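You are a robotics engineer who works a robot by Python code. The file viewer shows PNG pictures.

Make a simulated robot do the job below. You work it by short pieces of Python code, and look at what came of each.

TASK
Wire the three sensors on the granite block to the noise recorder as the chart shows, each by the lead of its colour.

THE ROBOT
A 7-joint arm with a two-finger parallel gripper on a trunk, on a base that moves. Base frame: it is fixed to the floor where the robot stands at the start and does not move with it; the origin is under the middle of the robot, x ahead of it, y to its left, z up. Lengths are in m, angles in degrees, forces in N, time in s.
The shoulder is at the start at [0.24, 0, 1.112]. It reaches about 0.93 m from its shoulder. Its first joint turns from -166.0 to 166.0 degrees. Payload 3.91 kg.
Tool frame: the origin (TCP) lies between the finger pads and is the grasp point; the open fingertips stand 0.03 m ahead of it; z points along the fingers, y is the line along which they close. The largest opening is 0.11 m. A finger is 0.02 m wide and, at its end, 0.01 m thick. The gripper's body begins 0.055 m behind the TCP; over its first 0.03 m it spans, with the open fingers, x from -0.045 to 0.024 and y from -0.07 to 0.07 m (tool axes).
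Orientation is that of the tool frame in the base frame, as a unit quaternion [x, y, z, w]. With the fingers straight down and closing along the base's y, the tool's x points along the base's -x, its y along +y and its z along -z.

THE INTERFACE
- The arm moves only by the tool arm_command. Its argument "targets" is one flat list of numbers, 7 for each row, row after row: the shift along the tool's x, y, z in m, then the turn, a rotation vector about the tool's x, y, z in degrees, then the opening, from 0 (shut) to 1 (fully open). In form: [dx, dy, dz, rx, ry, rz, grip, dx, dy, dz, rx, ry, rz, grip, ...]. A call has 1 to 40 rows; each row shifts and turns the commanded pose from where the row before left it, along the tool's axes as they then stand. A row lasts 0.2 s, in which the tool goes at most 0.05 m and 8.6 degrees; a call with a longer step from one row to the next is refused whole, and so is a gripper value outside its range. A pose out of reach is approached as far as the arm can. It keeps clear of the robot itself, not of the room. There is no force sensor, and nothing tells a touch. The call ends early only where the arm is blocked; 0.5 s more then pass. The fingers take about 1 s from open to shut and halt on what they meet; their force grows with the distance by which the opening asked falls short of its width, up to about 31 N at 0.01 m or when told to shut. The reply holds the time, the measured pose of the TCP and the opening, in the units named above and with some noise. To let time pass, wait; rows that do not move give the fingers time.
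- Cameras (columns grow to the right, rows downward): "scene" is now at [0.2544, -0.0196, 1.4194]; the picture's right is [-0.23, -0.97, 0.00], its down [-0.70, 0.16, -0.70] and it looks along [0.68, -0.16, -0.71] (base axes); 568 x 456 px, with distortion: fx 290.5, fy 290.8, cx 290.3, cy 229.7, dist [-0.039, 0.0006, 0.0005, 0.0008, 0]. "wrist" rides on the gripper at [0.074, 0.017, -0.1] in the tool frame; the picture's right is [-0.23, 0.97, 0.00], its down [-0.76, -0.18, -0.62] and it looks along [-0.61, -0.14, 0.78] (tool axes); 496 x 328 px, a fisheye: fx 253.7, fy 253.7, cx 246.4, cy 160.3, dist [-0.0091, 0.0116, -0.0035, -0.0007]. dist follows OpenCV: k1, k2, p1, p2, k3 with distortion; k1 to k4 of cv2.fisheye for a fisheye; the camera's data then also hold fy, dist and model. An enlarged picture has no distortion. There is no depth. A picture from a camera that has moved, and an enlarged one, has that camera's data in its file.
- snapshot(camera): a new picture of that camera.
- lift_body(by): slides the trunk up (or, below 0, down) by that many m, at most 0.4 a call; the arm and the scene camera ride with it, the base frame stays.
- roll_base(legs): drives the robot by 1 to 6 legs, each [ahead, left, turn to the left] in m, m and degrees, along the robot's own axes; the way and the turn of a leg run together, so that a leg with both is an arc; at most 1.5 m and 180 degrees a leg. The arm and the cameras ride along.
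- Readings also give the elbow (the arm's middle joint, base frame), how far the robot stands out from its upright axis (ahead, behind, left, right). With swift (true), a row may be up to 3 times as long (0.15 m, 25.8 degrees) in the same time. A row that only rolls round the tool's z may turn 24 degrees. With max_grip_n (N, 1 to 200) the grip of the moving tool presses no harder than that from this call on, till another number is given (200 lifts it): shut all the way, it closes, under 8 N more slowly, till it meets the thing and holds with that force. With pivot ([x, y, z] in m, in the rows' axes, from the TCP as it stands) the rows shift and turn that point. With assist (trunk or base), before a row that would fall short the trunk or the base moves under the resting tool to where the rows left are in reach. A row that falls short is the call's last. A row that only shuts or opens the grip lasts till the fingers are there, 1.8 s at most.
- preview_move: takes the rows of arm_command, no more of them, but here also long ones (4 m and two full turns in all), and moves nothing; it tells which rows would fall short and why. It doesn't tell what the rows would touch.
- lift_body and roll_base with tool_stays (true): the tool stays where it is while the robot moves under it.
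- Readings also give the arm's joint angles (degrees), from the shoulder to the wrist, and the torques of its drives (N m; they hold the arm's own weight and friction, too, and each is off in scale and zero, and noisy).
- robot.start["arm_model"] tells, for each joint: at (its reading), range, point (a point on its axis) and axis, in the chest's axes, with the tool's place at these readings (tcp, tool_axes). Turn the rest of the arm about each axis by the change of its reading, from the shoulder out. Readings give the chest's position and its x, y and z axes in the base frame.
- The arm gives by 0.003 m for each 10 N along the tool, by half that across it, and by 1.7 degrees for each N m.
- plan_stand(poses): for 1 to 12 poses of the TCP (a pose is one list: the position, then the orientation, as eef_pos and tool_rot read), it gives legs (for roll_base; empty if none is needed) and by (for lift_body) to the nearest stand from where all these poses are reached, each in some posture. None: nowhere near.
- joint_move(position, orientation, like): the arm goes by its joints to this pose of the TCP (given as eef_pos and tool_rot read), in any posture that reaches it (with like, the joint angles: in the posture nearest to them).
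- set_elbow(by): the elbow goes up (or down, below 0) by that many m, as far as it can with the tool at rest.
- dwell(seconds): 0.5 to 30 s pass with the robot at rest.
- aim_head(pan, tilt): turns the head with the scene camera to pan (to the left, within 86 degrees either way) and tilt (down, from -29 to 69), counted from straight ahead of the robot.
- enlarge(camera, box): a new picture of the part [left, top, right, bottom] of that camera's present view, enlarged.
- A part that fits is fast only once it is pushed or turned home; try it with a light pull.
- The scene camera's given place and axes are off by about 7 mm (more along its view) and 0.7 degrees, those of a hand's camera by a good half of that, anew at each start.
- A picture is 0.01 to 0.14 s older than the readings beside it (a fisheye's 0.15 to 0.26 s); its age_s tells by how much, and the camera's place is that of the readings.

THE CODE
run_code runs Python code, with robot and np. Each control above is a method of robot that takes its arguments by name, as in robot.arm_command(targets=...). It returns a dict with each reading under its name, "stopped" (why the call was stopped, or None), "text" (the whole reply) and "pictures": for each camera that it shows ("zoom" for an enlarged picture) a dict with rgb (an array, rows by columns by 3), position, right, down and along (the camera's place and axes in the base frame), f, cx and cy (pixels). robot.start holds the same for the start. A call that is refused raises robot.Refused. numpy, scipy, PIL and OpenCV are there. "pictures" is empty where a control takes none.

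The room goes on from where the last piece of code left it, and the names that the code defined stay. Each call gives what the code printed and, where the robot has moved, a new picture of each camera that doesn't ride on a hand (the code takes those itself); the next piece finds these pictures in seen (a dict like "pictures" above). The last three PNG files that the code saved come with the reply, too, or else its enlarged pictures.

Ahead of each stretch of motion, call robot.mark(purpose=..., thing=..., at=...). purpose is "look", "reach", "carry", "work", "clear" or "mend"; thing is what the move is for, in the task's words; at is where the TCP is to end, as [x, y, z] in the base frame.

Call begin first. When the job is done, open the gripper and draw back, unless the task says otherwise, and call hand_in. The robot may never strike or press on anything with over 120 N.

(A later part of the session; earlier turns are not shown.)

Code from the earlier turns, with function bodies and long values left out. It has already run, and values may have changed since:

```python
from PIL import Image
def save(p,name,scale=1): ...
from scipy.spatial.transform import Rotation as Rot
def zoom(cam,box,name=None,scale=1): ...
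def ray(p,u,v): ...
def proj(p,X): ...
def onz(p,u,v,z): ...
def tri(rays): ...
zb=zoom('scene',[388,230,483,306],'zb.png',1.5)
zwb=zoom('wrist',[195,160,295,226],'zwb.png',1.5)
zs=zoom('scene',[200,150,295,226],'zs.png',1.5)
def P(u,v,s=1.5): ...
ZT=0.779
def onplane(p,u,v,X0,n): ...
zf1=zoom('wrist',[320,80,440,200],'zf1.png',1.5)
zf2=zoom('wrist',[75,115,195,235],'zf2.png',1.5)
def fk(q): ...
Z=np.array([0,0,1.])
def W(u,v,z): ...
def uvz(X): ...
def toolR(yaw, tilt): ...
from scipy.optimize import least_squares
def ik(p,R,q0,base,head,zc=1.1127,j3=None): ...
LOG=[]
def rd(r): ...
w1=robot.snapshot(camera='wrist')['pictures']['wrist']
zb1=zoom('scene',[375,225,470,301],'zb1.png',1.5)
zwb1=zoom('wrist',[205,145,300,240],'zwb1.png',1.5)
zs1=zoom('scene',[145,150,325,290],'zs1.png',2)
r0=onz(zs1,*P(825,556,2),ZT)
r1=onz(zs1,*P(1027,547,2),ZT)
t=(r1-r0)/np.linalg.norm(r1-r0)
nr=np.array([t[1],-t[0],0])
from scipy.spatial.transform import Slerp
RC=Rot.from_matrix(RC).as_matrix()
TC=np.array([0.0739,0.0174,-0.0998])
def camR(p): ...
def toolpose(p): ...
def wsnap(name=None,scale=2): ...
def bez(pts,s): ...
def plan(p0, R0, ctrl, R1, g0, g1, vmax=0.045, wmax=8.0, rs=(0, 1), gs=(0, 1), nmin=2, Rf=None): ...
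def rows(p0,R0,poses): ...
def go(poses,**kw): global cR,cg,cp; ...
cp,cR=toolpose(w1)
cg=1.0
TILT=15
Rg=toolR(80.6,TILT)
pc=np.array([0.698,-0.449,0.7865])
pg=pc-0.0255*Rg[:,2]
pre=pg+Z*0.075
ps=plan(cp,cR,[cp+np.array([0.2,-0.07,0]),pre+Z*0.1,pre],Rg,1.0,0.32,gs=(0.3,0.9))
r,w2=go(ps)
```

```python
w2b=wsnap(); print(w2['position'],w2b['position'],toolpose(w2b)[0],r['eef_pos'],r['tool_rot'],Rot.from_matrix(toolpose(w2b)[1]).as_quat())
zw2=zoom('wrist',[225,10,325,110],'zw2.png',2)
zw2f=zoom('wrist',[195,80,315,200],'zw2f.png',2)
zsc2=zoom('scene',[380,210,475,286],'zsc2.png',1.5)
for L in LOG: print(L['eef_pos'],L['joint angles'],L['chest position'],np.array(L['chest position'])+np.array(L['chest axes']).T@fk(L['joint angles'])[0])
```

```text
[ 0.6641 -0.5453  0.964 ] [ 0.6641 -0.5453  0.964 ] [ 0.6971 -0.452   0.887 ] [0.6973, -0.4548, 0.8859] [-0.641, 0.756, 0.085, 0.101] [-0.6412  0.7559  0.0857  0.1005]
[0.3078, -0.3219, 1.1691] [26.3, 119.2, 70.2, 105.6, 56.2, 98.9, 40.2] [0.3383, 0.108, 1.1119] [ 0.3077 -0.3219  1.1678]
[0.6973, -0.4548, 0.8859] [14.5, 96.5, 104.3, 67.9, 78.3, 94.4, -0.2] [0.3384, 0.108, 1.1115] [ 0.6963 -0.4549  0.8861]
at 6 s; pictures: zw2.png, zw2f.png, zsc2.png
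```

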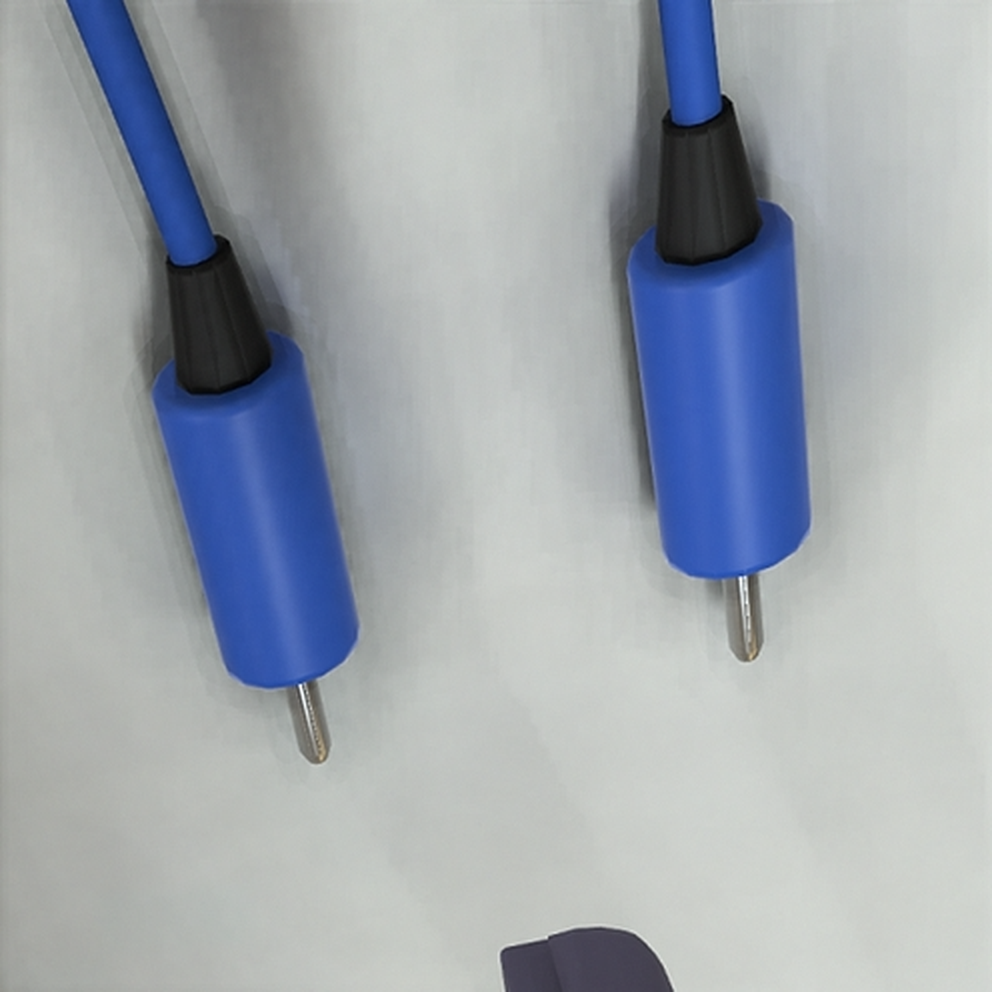

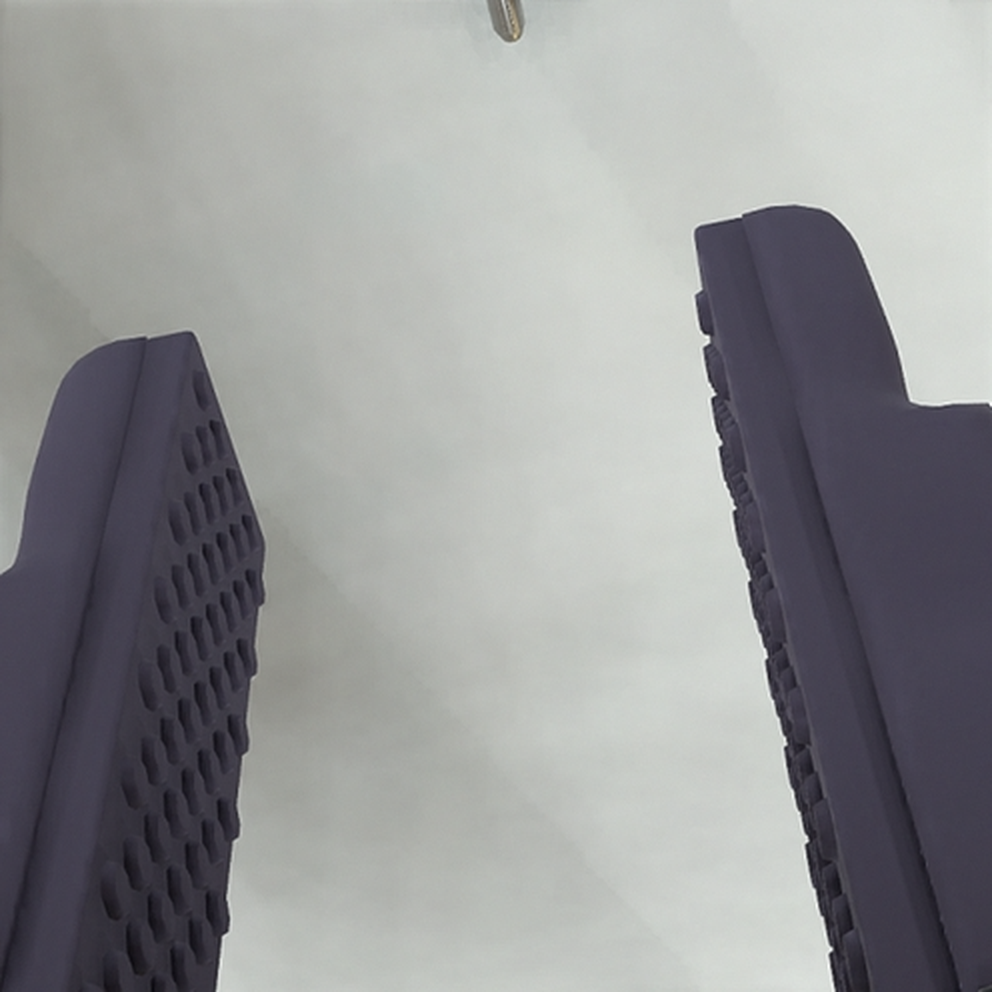

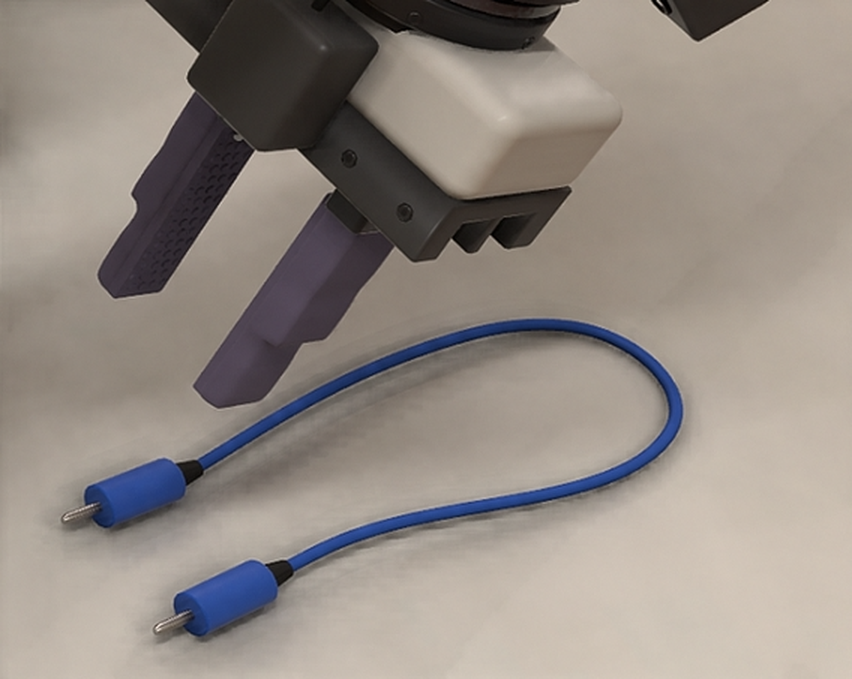

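```python
def toolray(p,u,v):
    o,d=ray(p,u,v); tp,tR=toolpose(p); return tR.T@(o-tp),tR.T@d
fobs=[(zf1,P(127,192),1,1,0.11),(zf1,P(122,322),1,-1,0.11),(zf2,P(563,142),-1,1,0.11),(zf2,P(624,262),-1,-1,0.11),
      (zw2f,P(695,228,2),1,1,0.0352),(zw2f,P(192,331,2),-1,1,0.0352),(zw2f,P(265,546,2),-1,-1,0.0352)]
for p,uv,sy,sx,g in fobs:
    o,d=toolray(p,*uv); print(sy,sx,g,o+d*(0.03-o[2])/d[2])
def f(x):
    e=[]
    Rr=Rot.from_rotvec(x[3:6]).as_matrix()
    for p,uv,sy,sx,g in fobs:
        o,d=toolray(p,*uv); o=o+x[:3]; d=Rr@d
        X=np.array([sx*x[7],sy*(g/2+x[6]),0.03]); e+=list((np.eye(3)-np.outer(d,d))@(X-o)/1e-4)
    return e+list(x[3:6]/np.radians(0.3))
s=least_squares(f,np.r_[np.zeros(7),0.01]); print(s.x[:3]*1000,np.degrees(s.x[3:6]),s.x[6:]*1000,s.fun.round(1))
```

```text
1 1 0.11 [0.0078 0.0603 0.03  ]
1 -1 0.11 [-0.0116  0.0602  0.03  ]
-1 1 0.11 [ 0.0084 -0.0537  0.03  ]
-1 -1 0.11 [-0.0113 -0.0541  0.03  ]
1 1 0.0352 [0.0081 0.0219 0.03  ]
-1 1 0.0352 [ 0.0084 -0.0154  0.03  ]
-1 -1 0.0352 [-0.0114 -0.0155  0.03  ]
[-0.5998 -4.0309  3.3826] [-0.0411  0.1116 -0.2745] [0.5197 9.5523] [ 0.8 -0.3  0.5 -0.4  0.2 -0.4  0.2 -1.  -0.4  0.3  0.9  0.7 -0.3  0.1
 -0.2 -0.7  0.3 -0.3  0.1 -0.2  0.  -0.1  0.4 -0.9]
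at 6 s; pictures: none, as the robot has not moved
```

```python
from scipy.spatial import ConvexHull
from scipy.ndimage import map_coordinates, gaussian_filter
from PIL import ImageDraw
CAL={'w':np.r_[s.x[:3],s.x[3:6]],'s':np.zeros(6)}
def corr(p,kind,cal=None):
    c=(cal or CAL)[kind]; q=dict(p); Rc=camR(p)
    F=Rc@RC.T if kind=='w' else Rc
    q['position']=np.array(p['position'])+F@c[:3]
    Rn=F@Rot.from_rotvec(c[3:6]).as_matrix()@F.T@Rc
    q['right'],q['down'],q['along']=Rn.T
    return q
PL=dict(r=0.008,L=0.03,pin=0.014,rp=0.002,ch=0.0007)
def axis(yaw,pit): return np.array([np.cos(yaw)*np.cos(pit),np.sin(yaw)*np.cos(pit),np.sin(pit)])
def rings(c,a,prof,n=48):
    e1=np.cross(a,Z);e1/=np.linalg.norm(e1);e2=np.cross(a,e1);t=np.linspace(0,2*np.pi,n,endpoint=False)
    return np.concatenate([c+a*s+r*(np.outer(np.cos(t),e1)+np.outer(np.sin(t),e2)) for s,r in prof])
def bodypts(c,a,pl=None):
    pl=pl or PL; h=pl['L']/2;r=pl['r'];k=pl['ch']
    return rings(c,a,[(-h,r-k),(-h+k,r),(h-k,r),(h,r-k)])
def pinpts(c,a,pl=None):
    pl=pl or PL; h=pl['L']/2;r=pl['rp'];e=h+pl['pin']
    return rings(c,a,[(h,r),(e-0.002,r),(e,r*0.45)],24)
def hull(p,X):
    uv=proj(p,X); H=ConvexHull(uv); return uv[H.vertices],H.equations
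def colness(img,col):
    R,G,B=[img[...,i].astype(float) for i in range(3)]; S=R+G+B+40
    return {'blue':(B-(R+G)/2)/S,'red':(R-(G+B)/2)/S,'yellow':((R+G)/2-B)/S}[col]
THR={'blue':0.14,'red':0.2,'yellow':0.2}
def edges(p,c,a,col,rng=10,step=3):
    img=np.asarray(p['rgb']).astype(float); C=gaussian_filter(colness(img,col),0.7); G=gaussian_filter(img,(0.6,0.6,0))
    poly,_=hull(p,bodypts(c,a)); poly=np.vstack([poly,poly[:1]]); d=np.r_[0,np.cumsum(np.linalg.norm(np.diff(poly,axis=0),axis=1))]
    ss=np.arange(0,d[-1],step); at=lambda s:np.stack([np.interp(s%d[-1],d,poly[:,i]) for i in (0,1)],1)
    pts=at(ss); tg=at(ss+1.5)-at(ss-1.5); tg/=np.linalg.norm(tg,axis=1)[:,None]; nn=np.stack([tg[:,1],-tg[:,0]],1)
    t=np.arange(-rng-4,rng+4.01,0.25); out=[];oc=[]
    for x,n_ in zip(pts,nn):
        L=x+np.outer(t,n_)
        if L.min()<1 or L[:,0].max()>img.shape[1]-2 or L[:,1].max()>img.shape[0]-2: continue
        v=map_coordinates(C,[L[:,1],L[:,0]],order=1); k=np.where((v[:-1]>THR[col])&(v[1:]<=THR[col]))[0]
        k=k[(k>15)&(k<len(t)-17)]
        if len(k)==0: continue
        k=k[np.argmin(abs(t[k]))]
        rgb=np.stack([map_coordinates(G[...,i],[L[:,1],L[:,0]],order=1) for i in range(3)],1)
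        ci,co=rgb[k-12],rgb[k+12]; w=(rgb[k-12:k+13]-ci)@(co-ci)/((co-ci)@(co-ci)+1e-9)
        j=np.where((w[:-1]<0.5)&(w[1:]>=0.5))[0]
        if len(j)==0: continue
        j=j[0]; tt=t[k-12+j]+0.25*(0.5-w[j])/(w[j+1]-w[j]); out.append(x+tt*n_); oc.append(co)
    return np.array(out),np.array(oc)
def hres(p,X,E):
    _,eq=hull(p,X); return (E@eq[:,:2].T+eq[:,2]).max(1)
def overlay(p,items,name,scale=2,pts=None,crop=None):
    im=Image.fromarray(np.asarray(p['rgb']).astype(np.uint8)); im=im.resize((int(im.width*scale),int(im.height*scale)),Image.LANCZOS); D=ImageDraw.Draw(im)
    for X in items:
        poly=(hull(p,X)[0]+0.5)*scale-0.5; D.line([tuple(x) for x in np.vstack([poly,poly[:1]])],fill=(0,255,0),width=1)
    if pts is not None:
        for x in (np.array(pts)+0.5)*scale-0.5: D.ellipse([x[0]-1.2,x[1]-1.2,x[0]+1.2,x[1]+1.2],fill=(255,0,255))
    if crop: im=im.crop(crop)
    im.save(name); return im
# point bundle first
PO={'ft':[(zb,'s',P(35,215)),(zwb,'w',P(637,403)),(zb1,'s',P(104,388)),(zwb1,'w',P(679,302)),(zw2,'w',P(318,758,2))],
    'nt':[(zb,'s',P(81,324)),(zwb,'w',P(638,320)),(zb1,'s',P(197,499)),(zwb1,'w',P(640,214)),(zw2,'w',P(748,654,2))],
    'fb':[(zb,'s',P(193,205)),(zwb,'w',P(500,409)),(zb1,'s',P(244,334)),(zwb1,'w',P(536,343)),(zw2,'w',P(197,250,2))],
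    'nb':[(zb,'s',P(243,307)),(zwb,'w',P(497,331)),(zb1,'s',P(334,435)),(zwb1,'w',P(496,263)),(zw2,'w',P(698,109,2))]}
for k,v in PO.items():
    X,e=tri([ray(corr(p,kd),*uv) for p,kd,uv in v if kd=='w']); print(k,X,np.array(e)*1000)
```

```text
ft [ 0.6969 -0.4215  0.7875] [0.1573 0.7289 0.817 ]
nt [ 0.6535 -0.4152  0.7873] [0.2435 0.5539 0.7797]
fb [ 0.6889 -0.4727  0.7877] [0.2655 0.253  0.032 ]
nb [ 0.6483 -0.4664  0.7871] [0.2724 0.2366 0.0627]
at 6 s; pictures: none, as the robot has not moved
```

```python
def fitplug(views,c,a,col,free_dims=False,rngs=(12,5,3),zfix=None,level=False,filt=None,verbose=True):
    x=np.r_[c,np.arctan2(a[1],a[0]),np.arcsin(a[2]),PL['r'],PL['L']]
    for rg in rngs:
        pl=dict(PL,r=x[5],L=x[6]); Es=[]
        for p in views:
            E,oc=edges(p,x[:3],axis(*x[3:5]),col,rng=rg)
            if filt is not None and len(E): E=E[filt(E,oc)]
            Es.append(E)
        def f(y):
            pl=dict(PL,r=y[5],L=y[6]); X=bodypts(y[:3],axis(*y[3:5]),pl)
            e=[hres(p,X,E) for p,E in zip(views,Es) if len(E)]
            if not free_dims: e.append([(y[5]-PL['r'])*1e7,(y[6]-PL['L'])*1e7])
            if zfix is not None: e.append([(y[2]-zfix)*1e6])
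            if level: e.append([y[4]*1e4])
            return np.concatenate(e)
        s=least_squares(f,x,loss='soft_l1',f_scale=0.4,x_scale=[1e-3]*3+[0.02]*2+[1e-3]*2); x=s.x
    if verbose: print('c',x[:3],'yaw,pitch',np.degrees(x[3:5]).round(2),'r,L',x[5:]*1000,'n',[len(E) for E in Es],'med',np.median(abs(s.fun)).round(2))
    return x[:3],axis(*x[3:5]),Es
ft=np.array([0.6969,-0.4215,0.7875]);fb=np.array([0.6889,-0.4727,0.7877]);a1=(ft-fb)/np.linalg.norm(ft-fb)
nt=np.array([0.6535,-0.4152,0.7873]);nb=np.array([0.6483,-0.4664,0.7871]);a2=(nt-nb)/np.linalg.norm(nt-nb)
vs=[corr(p,'w') for p in (zw2,zwb,zwb1)]
c1,a1,E1=fitplug(vs,ft-a1*0.028,a1,'blue',free_dims=True)
c2,a2,E2=fitplug(vs,nt-a2*0.028,a2,'blue',free_dims=True)
overlay(vs[0],[bodypts(c1,a1),pinpts(c1,a1),bodypts(c2,a2),pinpts(c2,a2)],'o.png',2,pts=np.vstack([E1[0],E2[0]]));
```

```text
c [ 0.6925 -0.449   0.788 ] yaw,pitch [81.68  0.28] r,L [ 6.7529 27.6075] n [61, 48, 44] med 0.26
c [ 0.6507 -0.4426  0.7875] yaw,pitch [84.61  0.03] r,L [ 6.7635 27.7493] n [60, 49, 42] med 0.21
at 6 s; pictures: o.png
```

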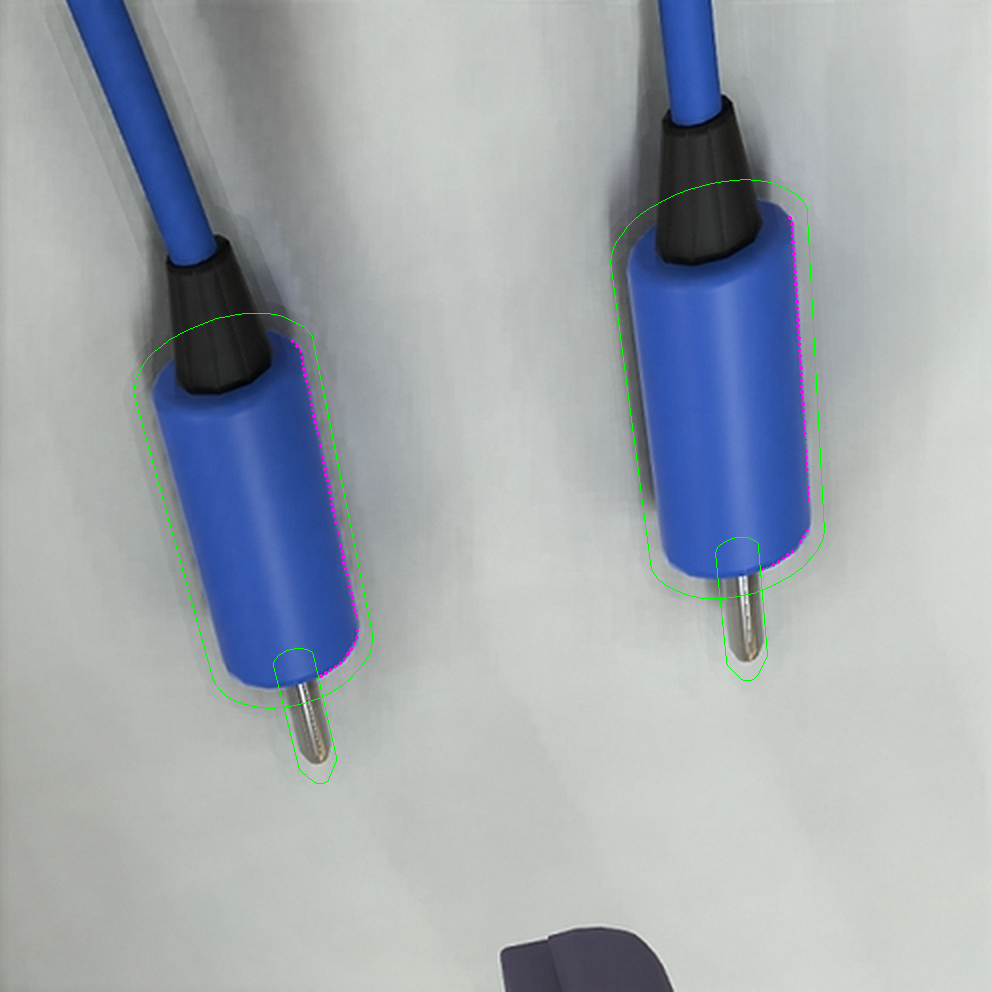

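```python
PL.update(r=0.0069,L=0.028,pin=0.013,rp=0.0017)
c1,a1,E1=fitplug(vs,c1,a1,'blue',free_dims=True,rngs=(6,4,4))
c2,a2,E2=fitplug(vs,c2,a2,'blue',free_dims=True,rngs=(6,4,4))
for c,a in ((c1,a1),(c2,a2)):
    fitplug(vs[:1],c,a,'blue',rngs=(4,4)); fitplug(vs[:1],c,a,'blue',rngs=(4,4),free_dims=True,zfix=c[2])
overlay(vs[0],[bodypts(c1,a1),pinpts(c1,a1),bodypts(c2,a2),pinpts(c2,a2)],'o.png',2,pts=np.vstack([E1[0],E2[0]]));
```

```text
c [ 0.6924 -0.4492  0.788 ] yaw,pitch [81.72  0.83] r,L [ 6.6633 27.9494] n [139, 49, 53] med 0.17
c [ 0.6507 -0.4427  0.7874] yaw,pitch [84.75 -0.02] r,L [ 6.7874 28.0286] n [145, 51, 55] med 0.22
c [ 0.6931 -0.4463  0.7826] yaw,pitch [82.1  7.1] r,L [ 6.9 28. ] n [136] med 0.21
c [ 0.6924 -0.4493  0.788 ] yaw,pitch [81.77  1.5 ] r,L [ 6.6613 27.9438] n [138] med 0.1
c [ 0.6505 -0.4414  0.785 ] yaw,pitch [84.27  3.04] r,L [ 6.9 28. ] n [145] med 0.14
c [ 0.6507 -0.4428  0.7874] yaw,pitch [85.11 -2.08] r,L [ 6.7875 28.3858] n [144] med 0.11
at 6 s; pictures: o.png
```

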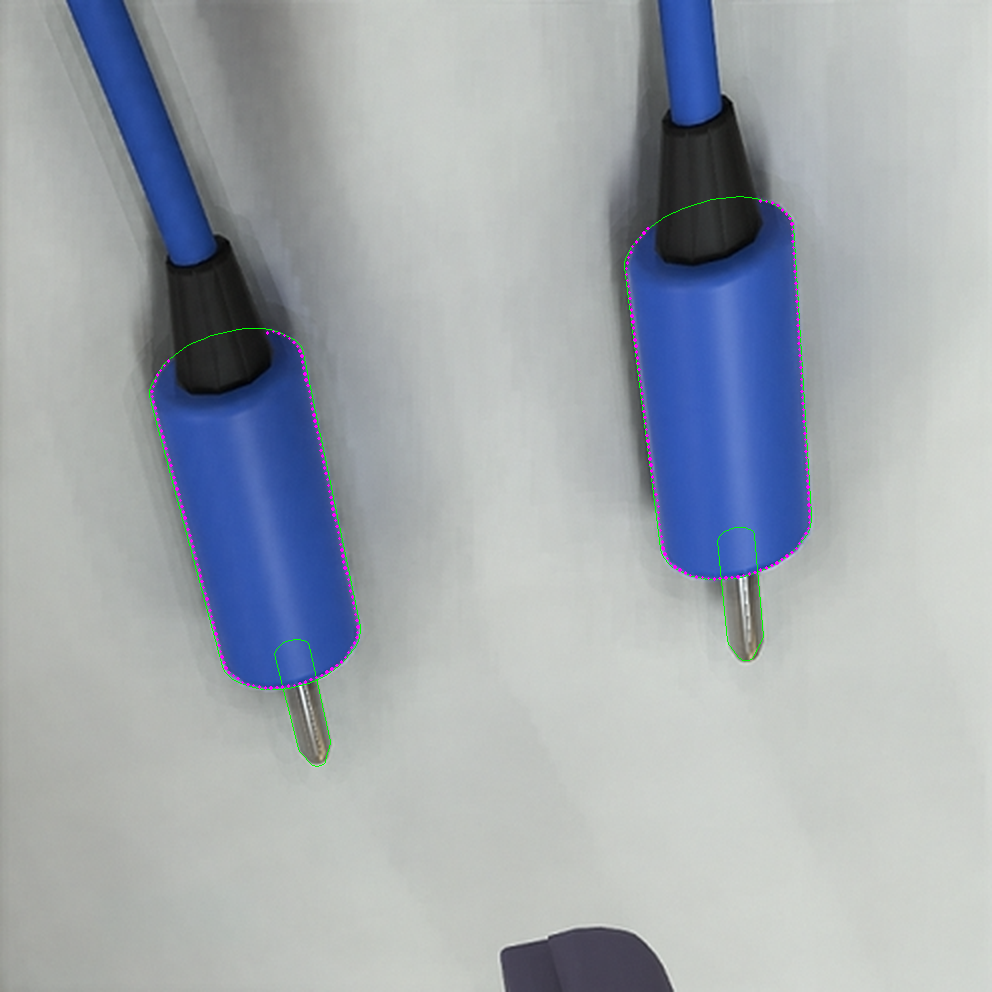

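```python
PL.update(r=0.00675,L=0.028,pin=0.013,rp=0.0017)
def sync():
    global cp,cR
    cp,cR=toolpose(wsnap())
ZP=0.7877; GZ=0.026
Rg=toolR(81.5,TILT); ag=axis(np.radians(81.5),0); pc=np.array([c1[0],c1[1],ZP]); pg=pc-ag*0.001-GZ*Rg[:,2]
sync()
ps=plan(cp,cR,[pg+Z*0.04,pg],Rg,cg,cg,vmax=0.025)
robot.mark(purpose='reach',thing='blue lead, first plug',at=[float(x) for x in pg])
r,w3=go(ps)
GB=[205,85,305,185]
zw3=zoom('wrist',GB,'zw3.png',2)
zsc3=zoom('scene',[365,225,460,301],'zsc3.png',1.5)
v3=corr(zw3,'w'); overlay(v3,[bodypts(c1,a1),pinpts(c1,a1)],'o.png',2);
```

```text
stopped None t 7.2 grip 0.0347 q [17.2, 90.2, 107.7, 64.0, 81.7, 89.1, -0.5] elbow [0.7051, -0.1635, 1.1024] trunk [-0.627, 0.055]
torq [-0.28, 21.35, -7.17, -2.19, 0.02, 0.11, 0.13]
cmd [ 0.6913 -0.4569  0.8128] cam-derived err mm [ 0.6539 -3.3875  0.1131] rot err [-0.0558  0.0164 -0.0953] read-cam mm [1.5345 0.6457 1.2747]
at 7 s; pictures: scene, zw3.png, zsc3.png, o.png
```

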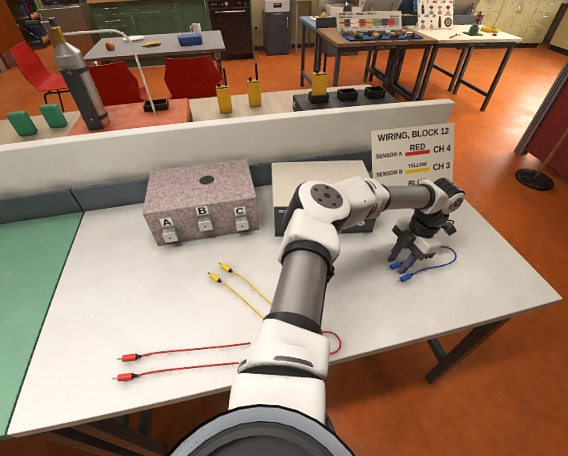

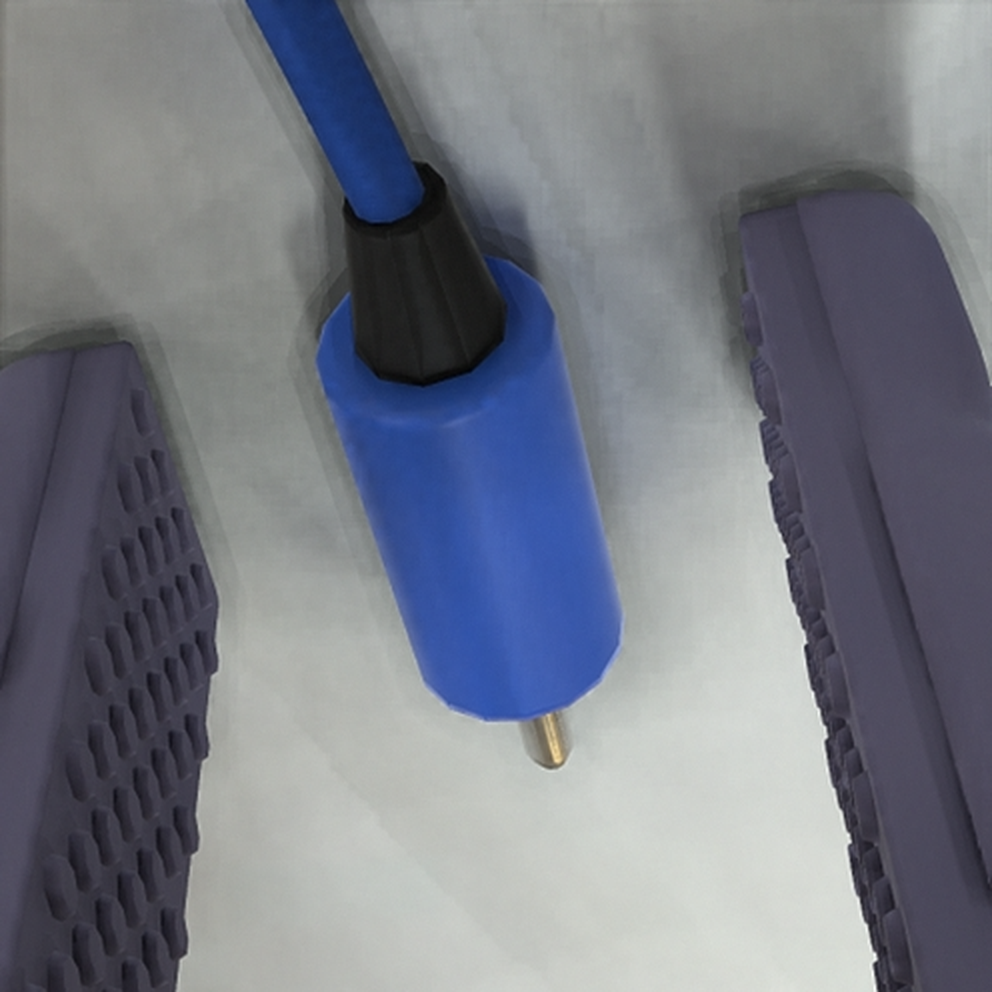

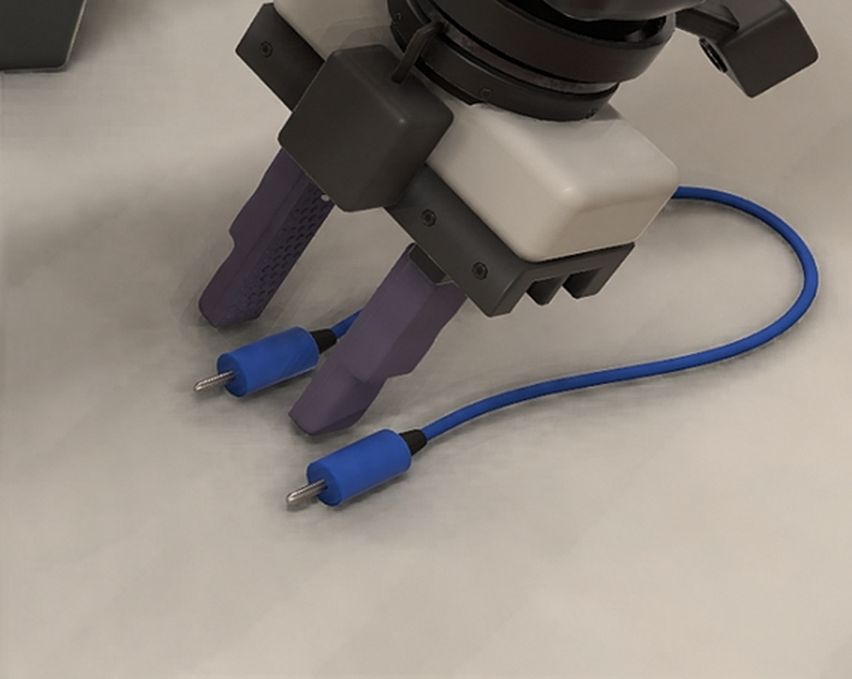

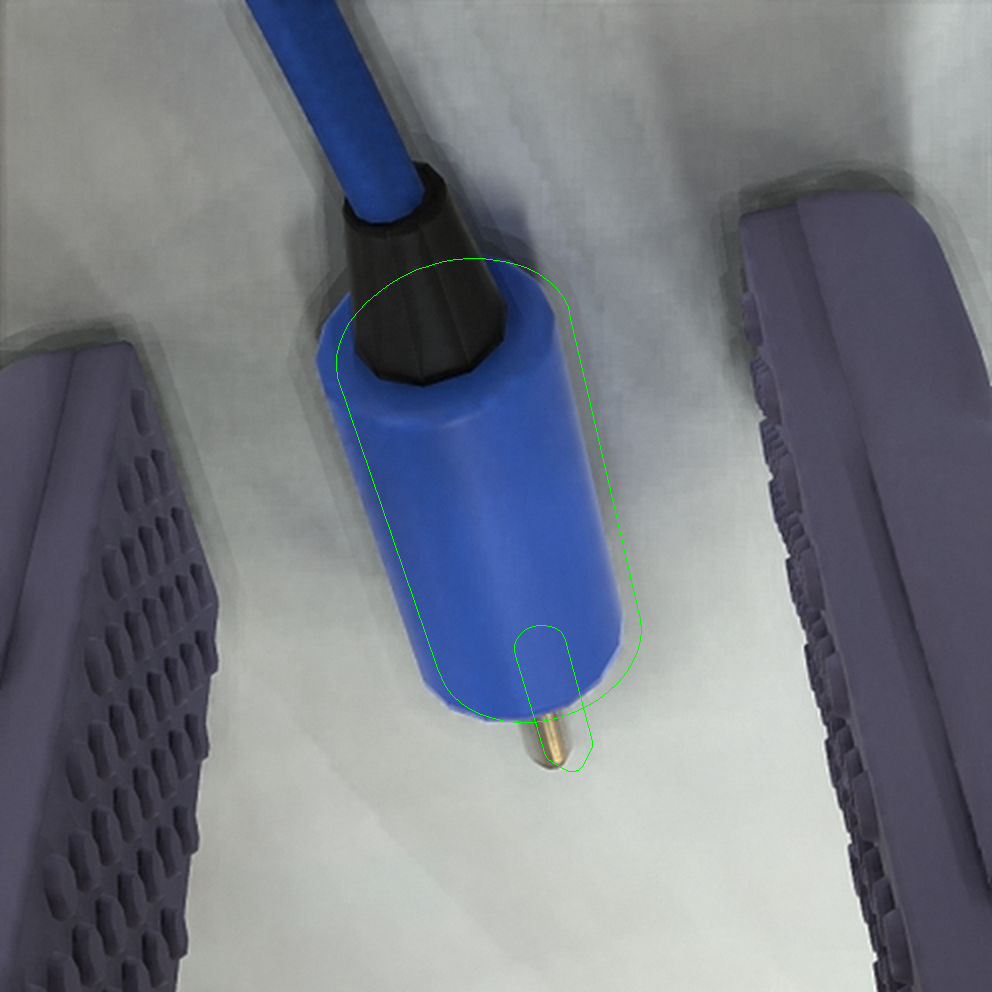

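```python
c3,a3,E3=fitplug([v3],c1,a1,'blue',rngs=(14,6,4),zfix=0.788,free_dims=True,level=True)
_,_,E1=fitplug(vs,c1,a1,'blue',rngs=(4,),verbose=False,free_dims=True); _,_,E2=fitplug(vs,c2,a2,'blue',rngs=(4,),verbose=False,free_dims=True)
raw=[zw2,zwb,zwb1]
def fres(cw,x6,x7):
    e=[];Rr=Rot.from_rotvec(cw[3:6]).as_matrix()
    for p,uv,sy,sx,g in fobs:
        o,d=toolray(p,*uv); o=o+cw[:3]; d=Rr@d
        X=np.array([sx*x7,sy*(g/2+x6),0.03]); e+=list((np.eye(3)-np.outer(d,d))@(X-o)/1e-4)
    return e
def f(x,show=False):
    cal={'w':x[:6]}; e=[fres(x[:6],x[6],x[7]),x[3:6]/np.radians(0.5)]
    X1=bodypts(x[8:11],axis(x[11],0),dict(PL,r=x[16],L=x[18]));X2=bodypts(np.r_[x[12:14],x[10]],axis(x[15],0),dict(PL,r=x[17],L=x[18]))
    for p,E,X in [(p,E,X1) for p,E in zip(raw+[zw3],E1+E3)]+[(p,E,X2) for p,E in zip(raw,E2)]:
        h=hres(corr(p,'w',cal),X,E); e.append(h*np.sqrt(8/len(E))/0.3)
        if show: print(len(E),np.sqrt(np.mean(h**2)).round(2))
    return np.concatenate(e+[[x[14]]])
x0=np.r_[CAL['w'],0.0005,0.00955,c1,np.radians(81.6),c2[:2],0,np.radians(84.7),0.0067,0.0068,0.028]
s=least_squares(f,x0,x_scale=1e-3); f(s.x,True); print(s.x[:3]*1000,np.degrees(s.x[3:6]),s.x[6:8]*1000,s.x[8:11],np.degrees(s.x[[11,15]]),s.x[12:14],s.x[16:]*1000); print(np.round(fres(s.x[:6],*s.x[6:8]),1))
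```

```text
c [ 0.6934 -0.4501  0.788 ] yaw,pitch [81.18 -0.  ] r,L [ 6.6877 28.6798] n [181] med 0.17
137 0.95
48 0.62
53 0.61
181 0.93
143 0.39
50 0.51
54 0.84
[-0.5107 -3.1263  3.6514] [ 0.5557  0.1056 -0.7086] [0.4745 9.5903] [ 0.6933 -0.4492  0.7872] [81.6142 85.0639] [ 0.6514 -0.4433] [ 6.7516  6.7411 28.2498]
[-4.7 -0.1 -2.3 -6.8 -1.3 -4.   5.8 -0.5  2.7  5.5  0.   3.7 -2.1 -1.
 -1.   1.3 -0.   0.6  1.6 -1.9  0.6]
at 7 s; pictures: none, as the robot has not moved
```

```python
r=robot.dwell(seconds=0.5); mp,mR=rd(r); print(r['time'],r['eef_pos'],r['joint angles'],LOG[-2]['eef_pos'],LOG[-2]['joint angles'])
zw3b=zoom('wrist',GB)
print(zw3['position'],zw3b['position'],Rot.from_matrix(camR(zw3b)@camR(zw3).T).as_rotvec(degrees=True),zw3['age_s'],zw3b['age_s'])
c3b,a3b,E3b=fitplug([corr(zw3b,'w')],c3,a3,'blue',rngs=(10,6,4),zfix=0.788,free_dims=True,level=True)
print(E3[0].mean(0),E3b[0].mean(0), proj(v3,[c3]),proj(corr(zw3b,'w'),[c3b]))
for L in LOG: print(L['eef_pos'],L['chest position'],np.array(L['chest position'])+np.array(L['chest axes']).T@fk(L['joint angles'])[0])
print(toolpose(zw3b)[0])
```

```text
7.7 [0.6911, -0.4613, 0.8113] [17.2, 90.2, 107.7, 64.0, 81.7, 89.2, -0.5] [0.6911, -0.4613, 0.8113] [17.2, 90.2, 107.7, 64.0, 81.7, 89.1, -0.5]
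[ 0.6602 -0.5537  0.8903] [ 0.6602 -0.5537  0.8902] [ 0.0213  0.0111 -0.0147] 0.244 0.256
c [ 0.6934 -0.4496  0.788 ] yaw,pitch [81.24 -0.  ] r,L [ 6.7235 28.7975] n [180] med 0.15
[240.9006 255.3623] [242.4079 258.134 ] [[238.8933 248.4607]] [[240.182  250.9869]]
[0.3078, -0.3219, 1.1691] [0.3383, 0.108, 1.1119] [ 0.3077 -0.3219  1.1678]
[0.6973, -0.4548, 0.8859] [0.3384, 0.108, 1.1115] [ 0.6963 -0.4549  0.8861]
[0.6911, -0.4613, 0.8113] [0.3384, 0.1082, 1.1116] [ 0.6906 -0.4616  0.8112]
[0.6911, -0.4613, 0.8113] [0.3384, 0.1081, 1.1116] [ 0.6906 -0.4613  0.8112]
[ 0.6919 -0.4602  0.8129]
at 8 s; pictures: scene, 038_zoom.png
```

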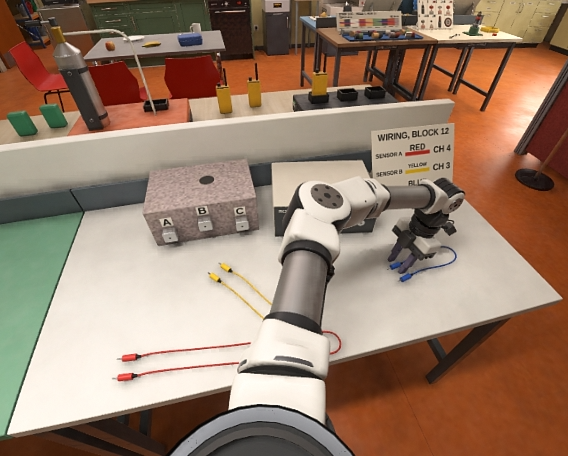

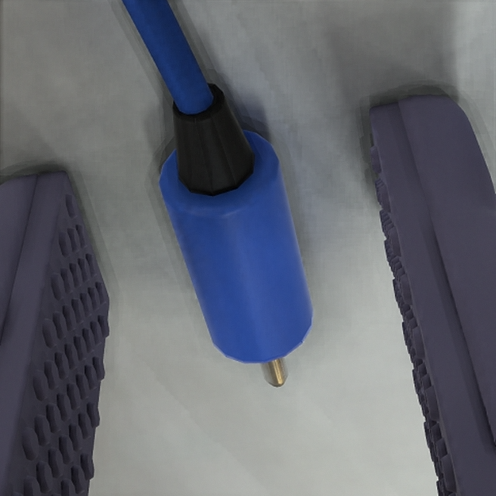

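```python
def go(poses,settle=2,**kw):
    global cp,cR,cg
    poses=list(poses)+[poses[-1]]*settle
    r=robot.arm_command(targets=rows(cp,cR,poses),**kw); mp,mR=rd(r)
    cp,cR,cg=poses[-1]
    w=wsnap(); tp,tR=toolpose(w)
    print('stopped',r['stopped'],'t',r['time'],'grip',r['grip_width'],'q',r['joint angles'],'elbow',r['elbow'],'trunk',r['trunk travel left (down, up)'])
    print('torq',r['joint torques'])
    print('cmd',cp,'cam err uvz mm',uvz(tp-cp)*1000,'read err',uvz(mp-cp)*1000,'rot err',Rot.from_matrix(tR@cR.T).as_rotvec(degrees=True))
    return r,w
# the commanded pose persists between calls: carry my copy of it on without re-syncing
cp=cp+np.array([-0.0002,-0.0035,-0.0009])+np.array([0.0004,0.0,0.0004]); 
def intool(p,c,a):
    tp,tR=toolpose(p); return tR.T@(c-tp),tR.T@a
print('before',intool(zw3b,c3b,a3b))
r,w4=go([(cp,cR,0.0)],settle=1)
zw4=zoom('wrist',GB,'zw4.png',2); zsc4=zoom('scene',[365,225,460,301],'zsc4.png',1.5)
```

```text
before (array([-0.0039,  0.0001,  0.0268]), array([-0.9661, -0.0027,  0.2582]))
stopped None t 8.6 grip 0.0128 q [17.2, 90.3, 107.7, 64.1, 81.7, 89.2, -0.5] elbow [0.7051, -0.1635, 1.1024] trunk [-0.627, 0.055]
torq [-0.81, 22.7, -7.89, -2.17, 0.12, 0.52, 0.13]
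cmd [ 0.6915 -0.4604  0.8123] cam err uvz mm [0.2097 0.2037 0.6322] read err [-0.1306 -1.0298 -1.0141] rot err [-0.0376  0.0357 -0.1176]
at 9 s; pictures: scene, zw4.png, zsc4.png
```

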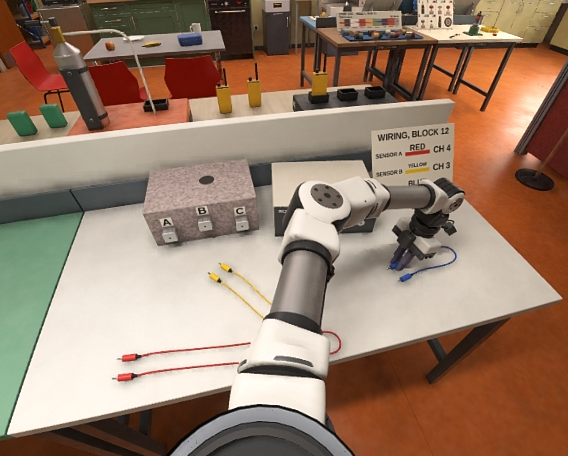

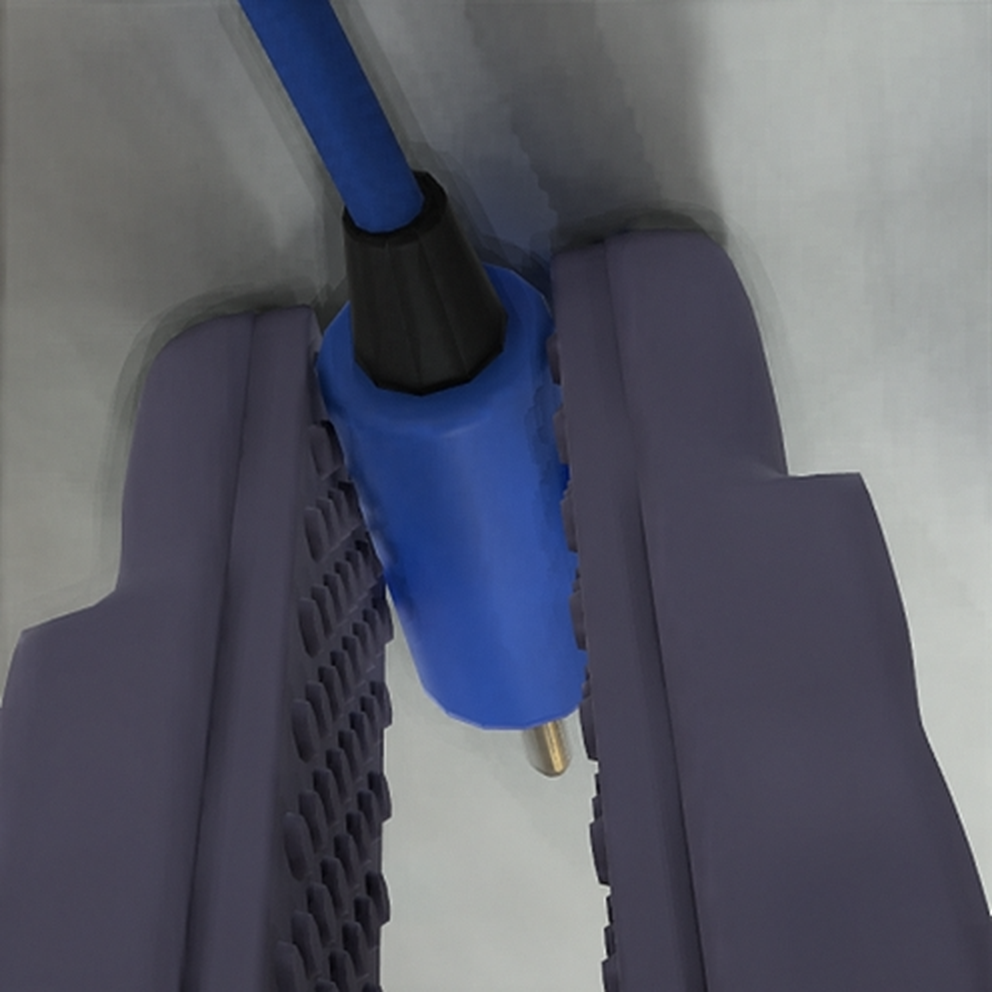

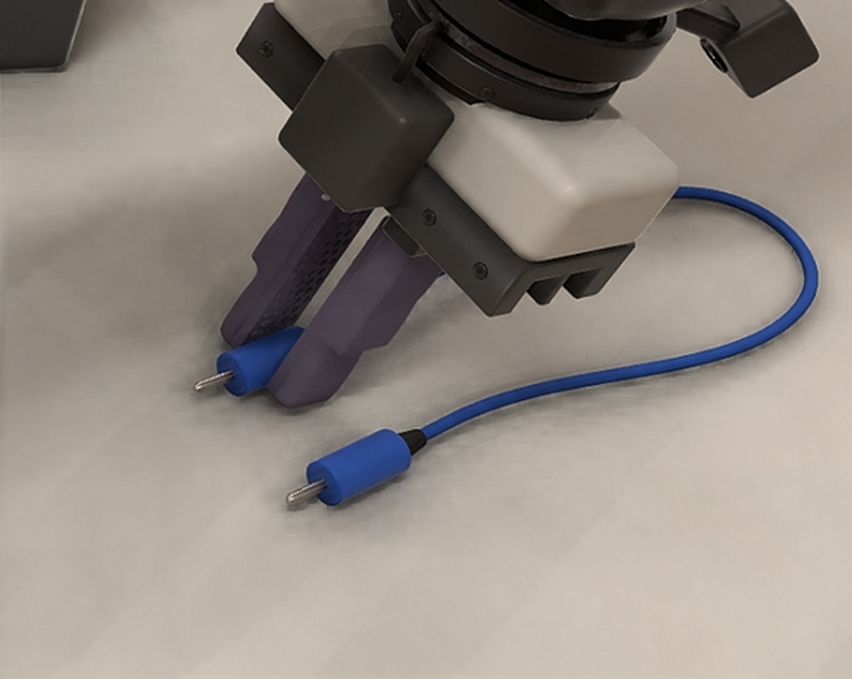

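```python
v4=corr(zw4,'w')
notfinger=lambda E,oc:(oc.sum(1)>330)|(oc.sum(1)<110)
c4,a4,E4=fitplug([v4],c3b,a3b,'blue',rngs=(6,4),zfix=0.788,level=True,filt=notfinger)
hc,ha=intool(zw4,c4,a4); print(hc,ha)
# scene calibration from points known in the wrist frame + two-stand constraints
KN={'ft':np.array([0.6974,-0.4222,0.7877]),'nt':np.array([0.6541,-0.4159,0.7877]),'fb':np.array([0.6895,-0.4734,0.7877]),'nb':np.array([0.6489,-0.4671,0.7877])}
S2=dict(A=((140,313),(163,567)),B=((398,283),(386,495)),C=((671,349),(619,495)),bl=((58,366),(87,617)),br=((810,416),(724,513)),tr=((812,135),(703,312)))
def perp(r_,X): o,d=r_; return (np.eye(3)-np.outer(d,d))@(X-o)
def fs(x):
    cal={'s':x[:6]}; e=[x[:3]/0.005,x[3:6]/np.radians(0.6)]
    for k,X in KN.items():
        for p,kd,uv in PO[k]:
            if kd=='s': e.append(perp(ray(corr(p,'s',cal),*uv),X)/0.0007)
    for k,(a,b) in S2.items():
        rr=[ray(corr(zs,'s',cal),*P(*a)),ray(corr(zs1,'s',cal),*P(*b,2))]; X,_=tri(rr)
        e+= [perp(q,X)/0.0005 for q in rr]
        if k in('bl','br'): e.append([(X[2]-0.782)/0.003])
    return np.concatenate(e)
s=least_squares(fs,np.zeros(6),x_scale=1e-3); CAL['s']=s.x; print(s.x[:3]*1000,np.degrees(s.x[3:]),abs(s.fun).max())
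SO={}
for k,(a,b) in S2.items():
    SO[k]=tri([ray(corr(zs,'s'),*P(*a)),ray(corr(zs1,'s'),*P(*b,2))])[0]; print(k,SO[k])
ZT=0.781; q=corr(zs1,'s')
r0=onz(q,*P(825,556,2),ZT); r1=onz(q,*P(1027,547,2),ZT); t=(r1-r0)/np.linalg.norm(r1-r0); nr=np.array([t[1],-t[0],0]); print(r0,np.degrees(np.arctan2(-nr[1],-nr[0])))
SO['1']=onplane(q,*P(913,493,2),r0,nr); print(SO['1'],onplane(q,*P(815,370,2),r0,nr))
v=corr(w2,'w'); print('corner',onz(v,*P(197,153,2),ZT),'ch4',onplane(v,*P(198,293,2),r0,nr),'ch3',onplane(v,*P(240,373,2),r0,nr))
```

```text
c [ 0.6935 -0.4489  0.788 ] yaw,pitch [81.4  0. ] r,L [ 6.75 28.  ] n [63] med 0.27
[-0.0047 -0.0001  0.0271] [-0.9661  0.0003  0.2581]
[1.9975 1.8224 2.616 ] [-0.0139  0.1905 -0.2034] 1.149445454065257
A [1.0731 0.0424 0.8304]
B [ 1.0429 -0.0529  0.8504]
C [ 1.0097 -0.1476  0.829 ]
bl [1.1101 0.0805 0.7841]
br [ 1.0182 -0.2025  0.7806]
tr [ 1.0182 -0.2025  0.9076]
[ 0.9665 -0.23    0.781 ] -28.351919815282848
[ 0.9464 -0.2672  0.8211] [ 0.9668 -0.2295  0.899 ]
corner [ 0.8198 -0.4904  0.781 ] ch4 [ 0.8516 -0.4428  0.8144] ch3 [ 0.8868 -0.3777  0.8138]
at 9 s; pictures: none, as the robot has not moved
```

```python
TIPL=PL['L']/2+PL['pin']
htip=hc+ha*TIPL
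def fr(yaw): 
    a=axis(np.radians(yaw),0); return a,np.cross(Z,a)
def pose_tip(sock,yaw,back,left=0,up=0,tilt=None):
    a,l=fr(yaw); R=toolR(yaw,TILT if tilt is None else tilt); return sock-a*back+l*left+Z*up-R@htip,R
YR=-28.8
p1,R1=pose_tip(SO['1'],YR,0.05,-0.05,0.0)
a,l=fr(YR)
ps=plan(cp,cR,[cp+Z*0.06-a*0.01,p1-l*0.09-a*0.06+Z*0.02,p1],R1,0,0,vmax=0.035,wmax=7.5,rs=(0.08,1))
print(len(ps),robot.preview_move(targets=rows(cp,cR,ps))['text'])
body=np.array([[x,y,z] for x in(-0.045,0.024) for y in(-0.07,0.07) for z in(-0.055,-0.085)])
print([round(float(((SO['1']-(p+body@R.T))@a).min()),3) for p,R,g in ps])
robot.mark(purpose='carry',thing='blue lead, first plug to CH 1',at=[float(x) for x in pose_tip(SO['1'],YR,-0.013)[0]])
r,w5=go(ps); save(w5,'w5.png',2)
print(proj(corr(w5,'w'),[SO['1']]))
```

```text
17 every row is in reach
[0.051, 0.055, 0.061, 0.066, 0.064, 0.062, 0.061, 0.06, 0.06, 0.061, 0.061, 0.061, 0.062, 0.062, 0.061, 0.06, 0.059]
stopped None t 12.5 grip 0.0128 q [-27.5, 101.5, 109.5, 106.1, 99.0, 62.6, 108.1] elbow [0.791, 0.0963, 1.173] trunk [-0.627, 0.055]
torq [-0.14, 17.87, -9.22, -1.58, 0.6, 0.09, 0.12]
cmd [ 0.8448 -0.2682  0.8461] cam err uvz mm [-1.588  -0.7995 -1.6167] read err [-0.7725 -1.4917 -1.3613] rot err [-0.3265  0.1036 -0.1954]
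[[333.2836 188.4355]]
at 13 s; pictures: scene, w5.png
```

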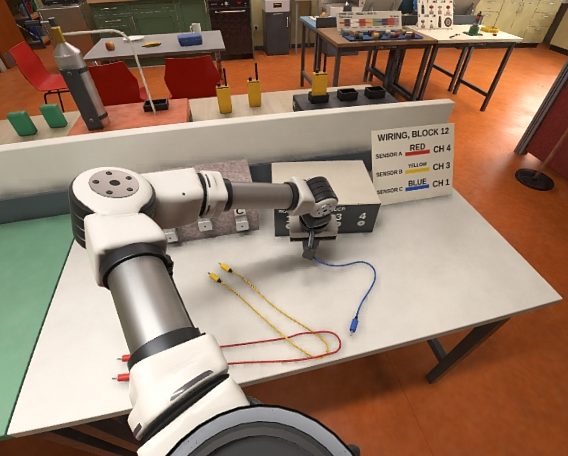

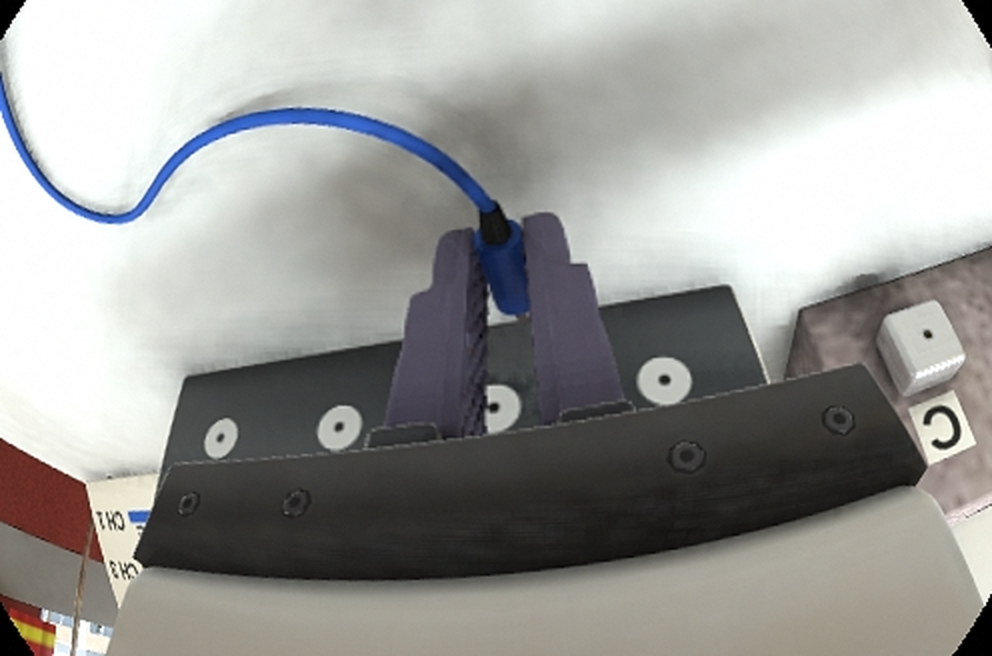

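```python
from scipy import ndimage as ndi
OBS={k:[] for k in '1234ABC'}
def blob(z,uv,R=30,frac=0.5):
    g=np.asarray(z['rgb']).astype(float).mean(2); H,Wd=g.shape
    yy,xx=np.mgrid[:H,:Wd]; d=np.hypot(xx-uv[0],yy-uv[1]); gs=gaussian_filter(g,1.5)
    j=np.argmin(np.where(d<R,gs,1e9)); y0,x0=np.unravel_index(j,g.shape)
    lo_=gs[y0,x0]; hi_=np.percentile(g[np.hypot(xx-x0,yy-y0)<R*1.3],70)
    lab,_=ndi.label(g<lo_+(hi_-lo_)*frac); m=ndi.binary_fill_holes(lab==lab[y0,x0]); m2=ndi.binary_dilation(m,iterations=2)
    w=np.clip((hi_-g)/(hi_-lo_),0,1); w=np.clip((w-0.2)/0.6,0,1)*m2; w[ndi.binary_erosion(m,iterations=2)]=1
    c=np.array([(w*xx).sum(),(w*yy).sum()])/w.sum(); dd=np.stack([xx-c[0],yy-c[1]]).reshape(2,-1); cov=(dd*w.ravel())@dd.T/w.sum()
    return c,2*np.sqrt(np.linalg.eigvalsh(cov))
def hole(w,uv,key,half=42,R=22,add=True):
    box=[max(0,uv[0]-half),max(0,uv[1]-half),min(496,uv[0]+half),min(328,uv[1]+half)]
    z=zoom('wrist',box); o,d=ray(w,*uv); g=proj(z,[o+d])[0]; c,ax=blob(z,g,R)
    print(key,'guess',g.round(0),'found',c.round(1),'axes',ax.round(1),'f',z['f'])
    if add: OBS[key].append((z,'w',c))
    return z,c
def montage(items,name,half=80,scale=2):
    ims=[]
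    for z,c in items:
        im=Image.fromarray(np.asarray(z['rgb']).astype(np.uint8)); x0,y0=int(c[0])-half,int(c[1])-half
        im=im.crop((x0,y0,x0+2*half,y0+2*half)).resize((2*half*scale,)*2,Image.LANCZOS); D=ImageDraw.Draw(im); x,y=(c-[x0,y0]+0.5)*scale-0.5
        D.line([x-6,y,x+6,y],fill=(255,0,0));D.line([x,y-6,x,y+6],fill=(255,0,0)); ims.append(np.asarray(im))
    Image.fromarray(np.hstack(ims)).save(name)
it=[hole(w5,uv,k) for k,uv in {'1':(332,189.5),'3':(169.5,213),'4':(110,219),'C':(463.5,167)}.items()]
montage(it,'m.png',scale=2)
zw5=zoom('wrist',GB,'zw5.png',2)
zsc5=zoom('scene',[265,195,395,345],'zsc5.png',2)
```

```text
1 guess [225. 235.] found [226.7 237. ] axes [12.9 16.2] f 1256.1
3 guess [272. 227.] found [272.1 230.4] axes [10.7 14.5] f 1249.5
4 guess [288. 220.] found [288.6 219.7] axes [ 7.1 11.4] f 949.8
C guess [228. 243.] found [228.5 243.7] axes [ 7.6 13.7] f 694.7
at 13 s; pictures: m.png, zw5.png, zsc5.png
```

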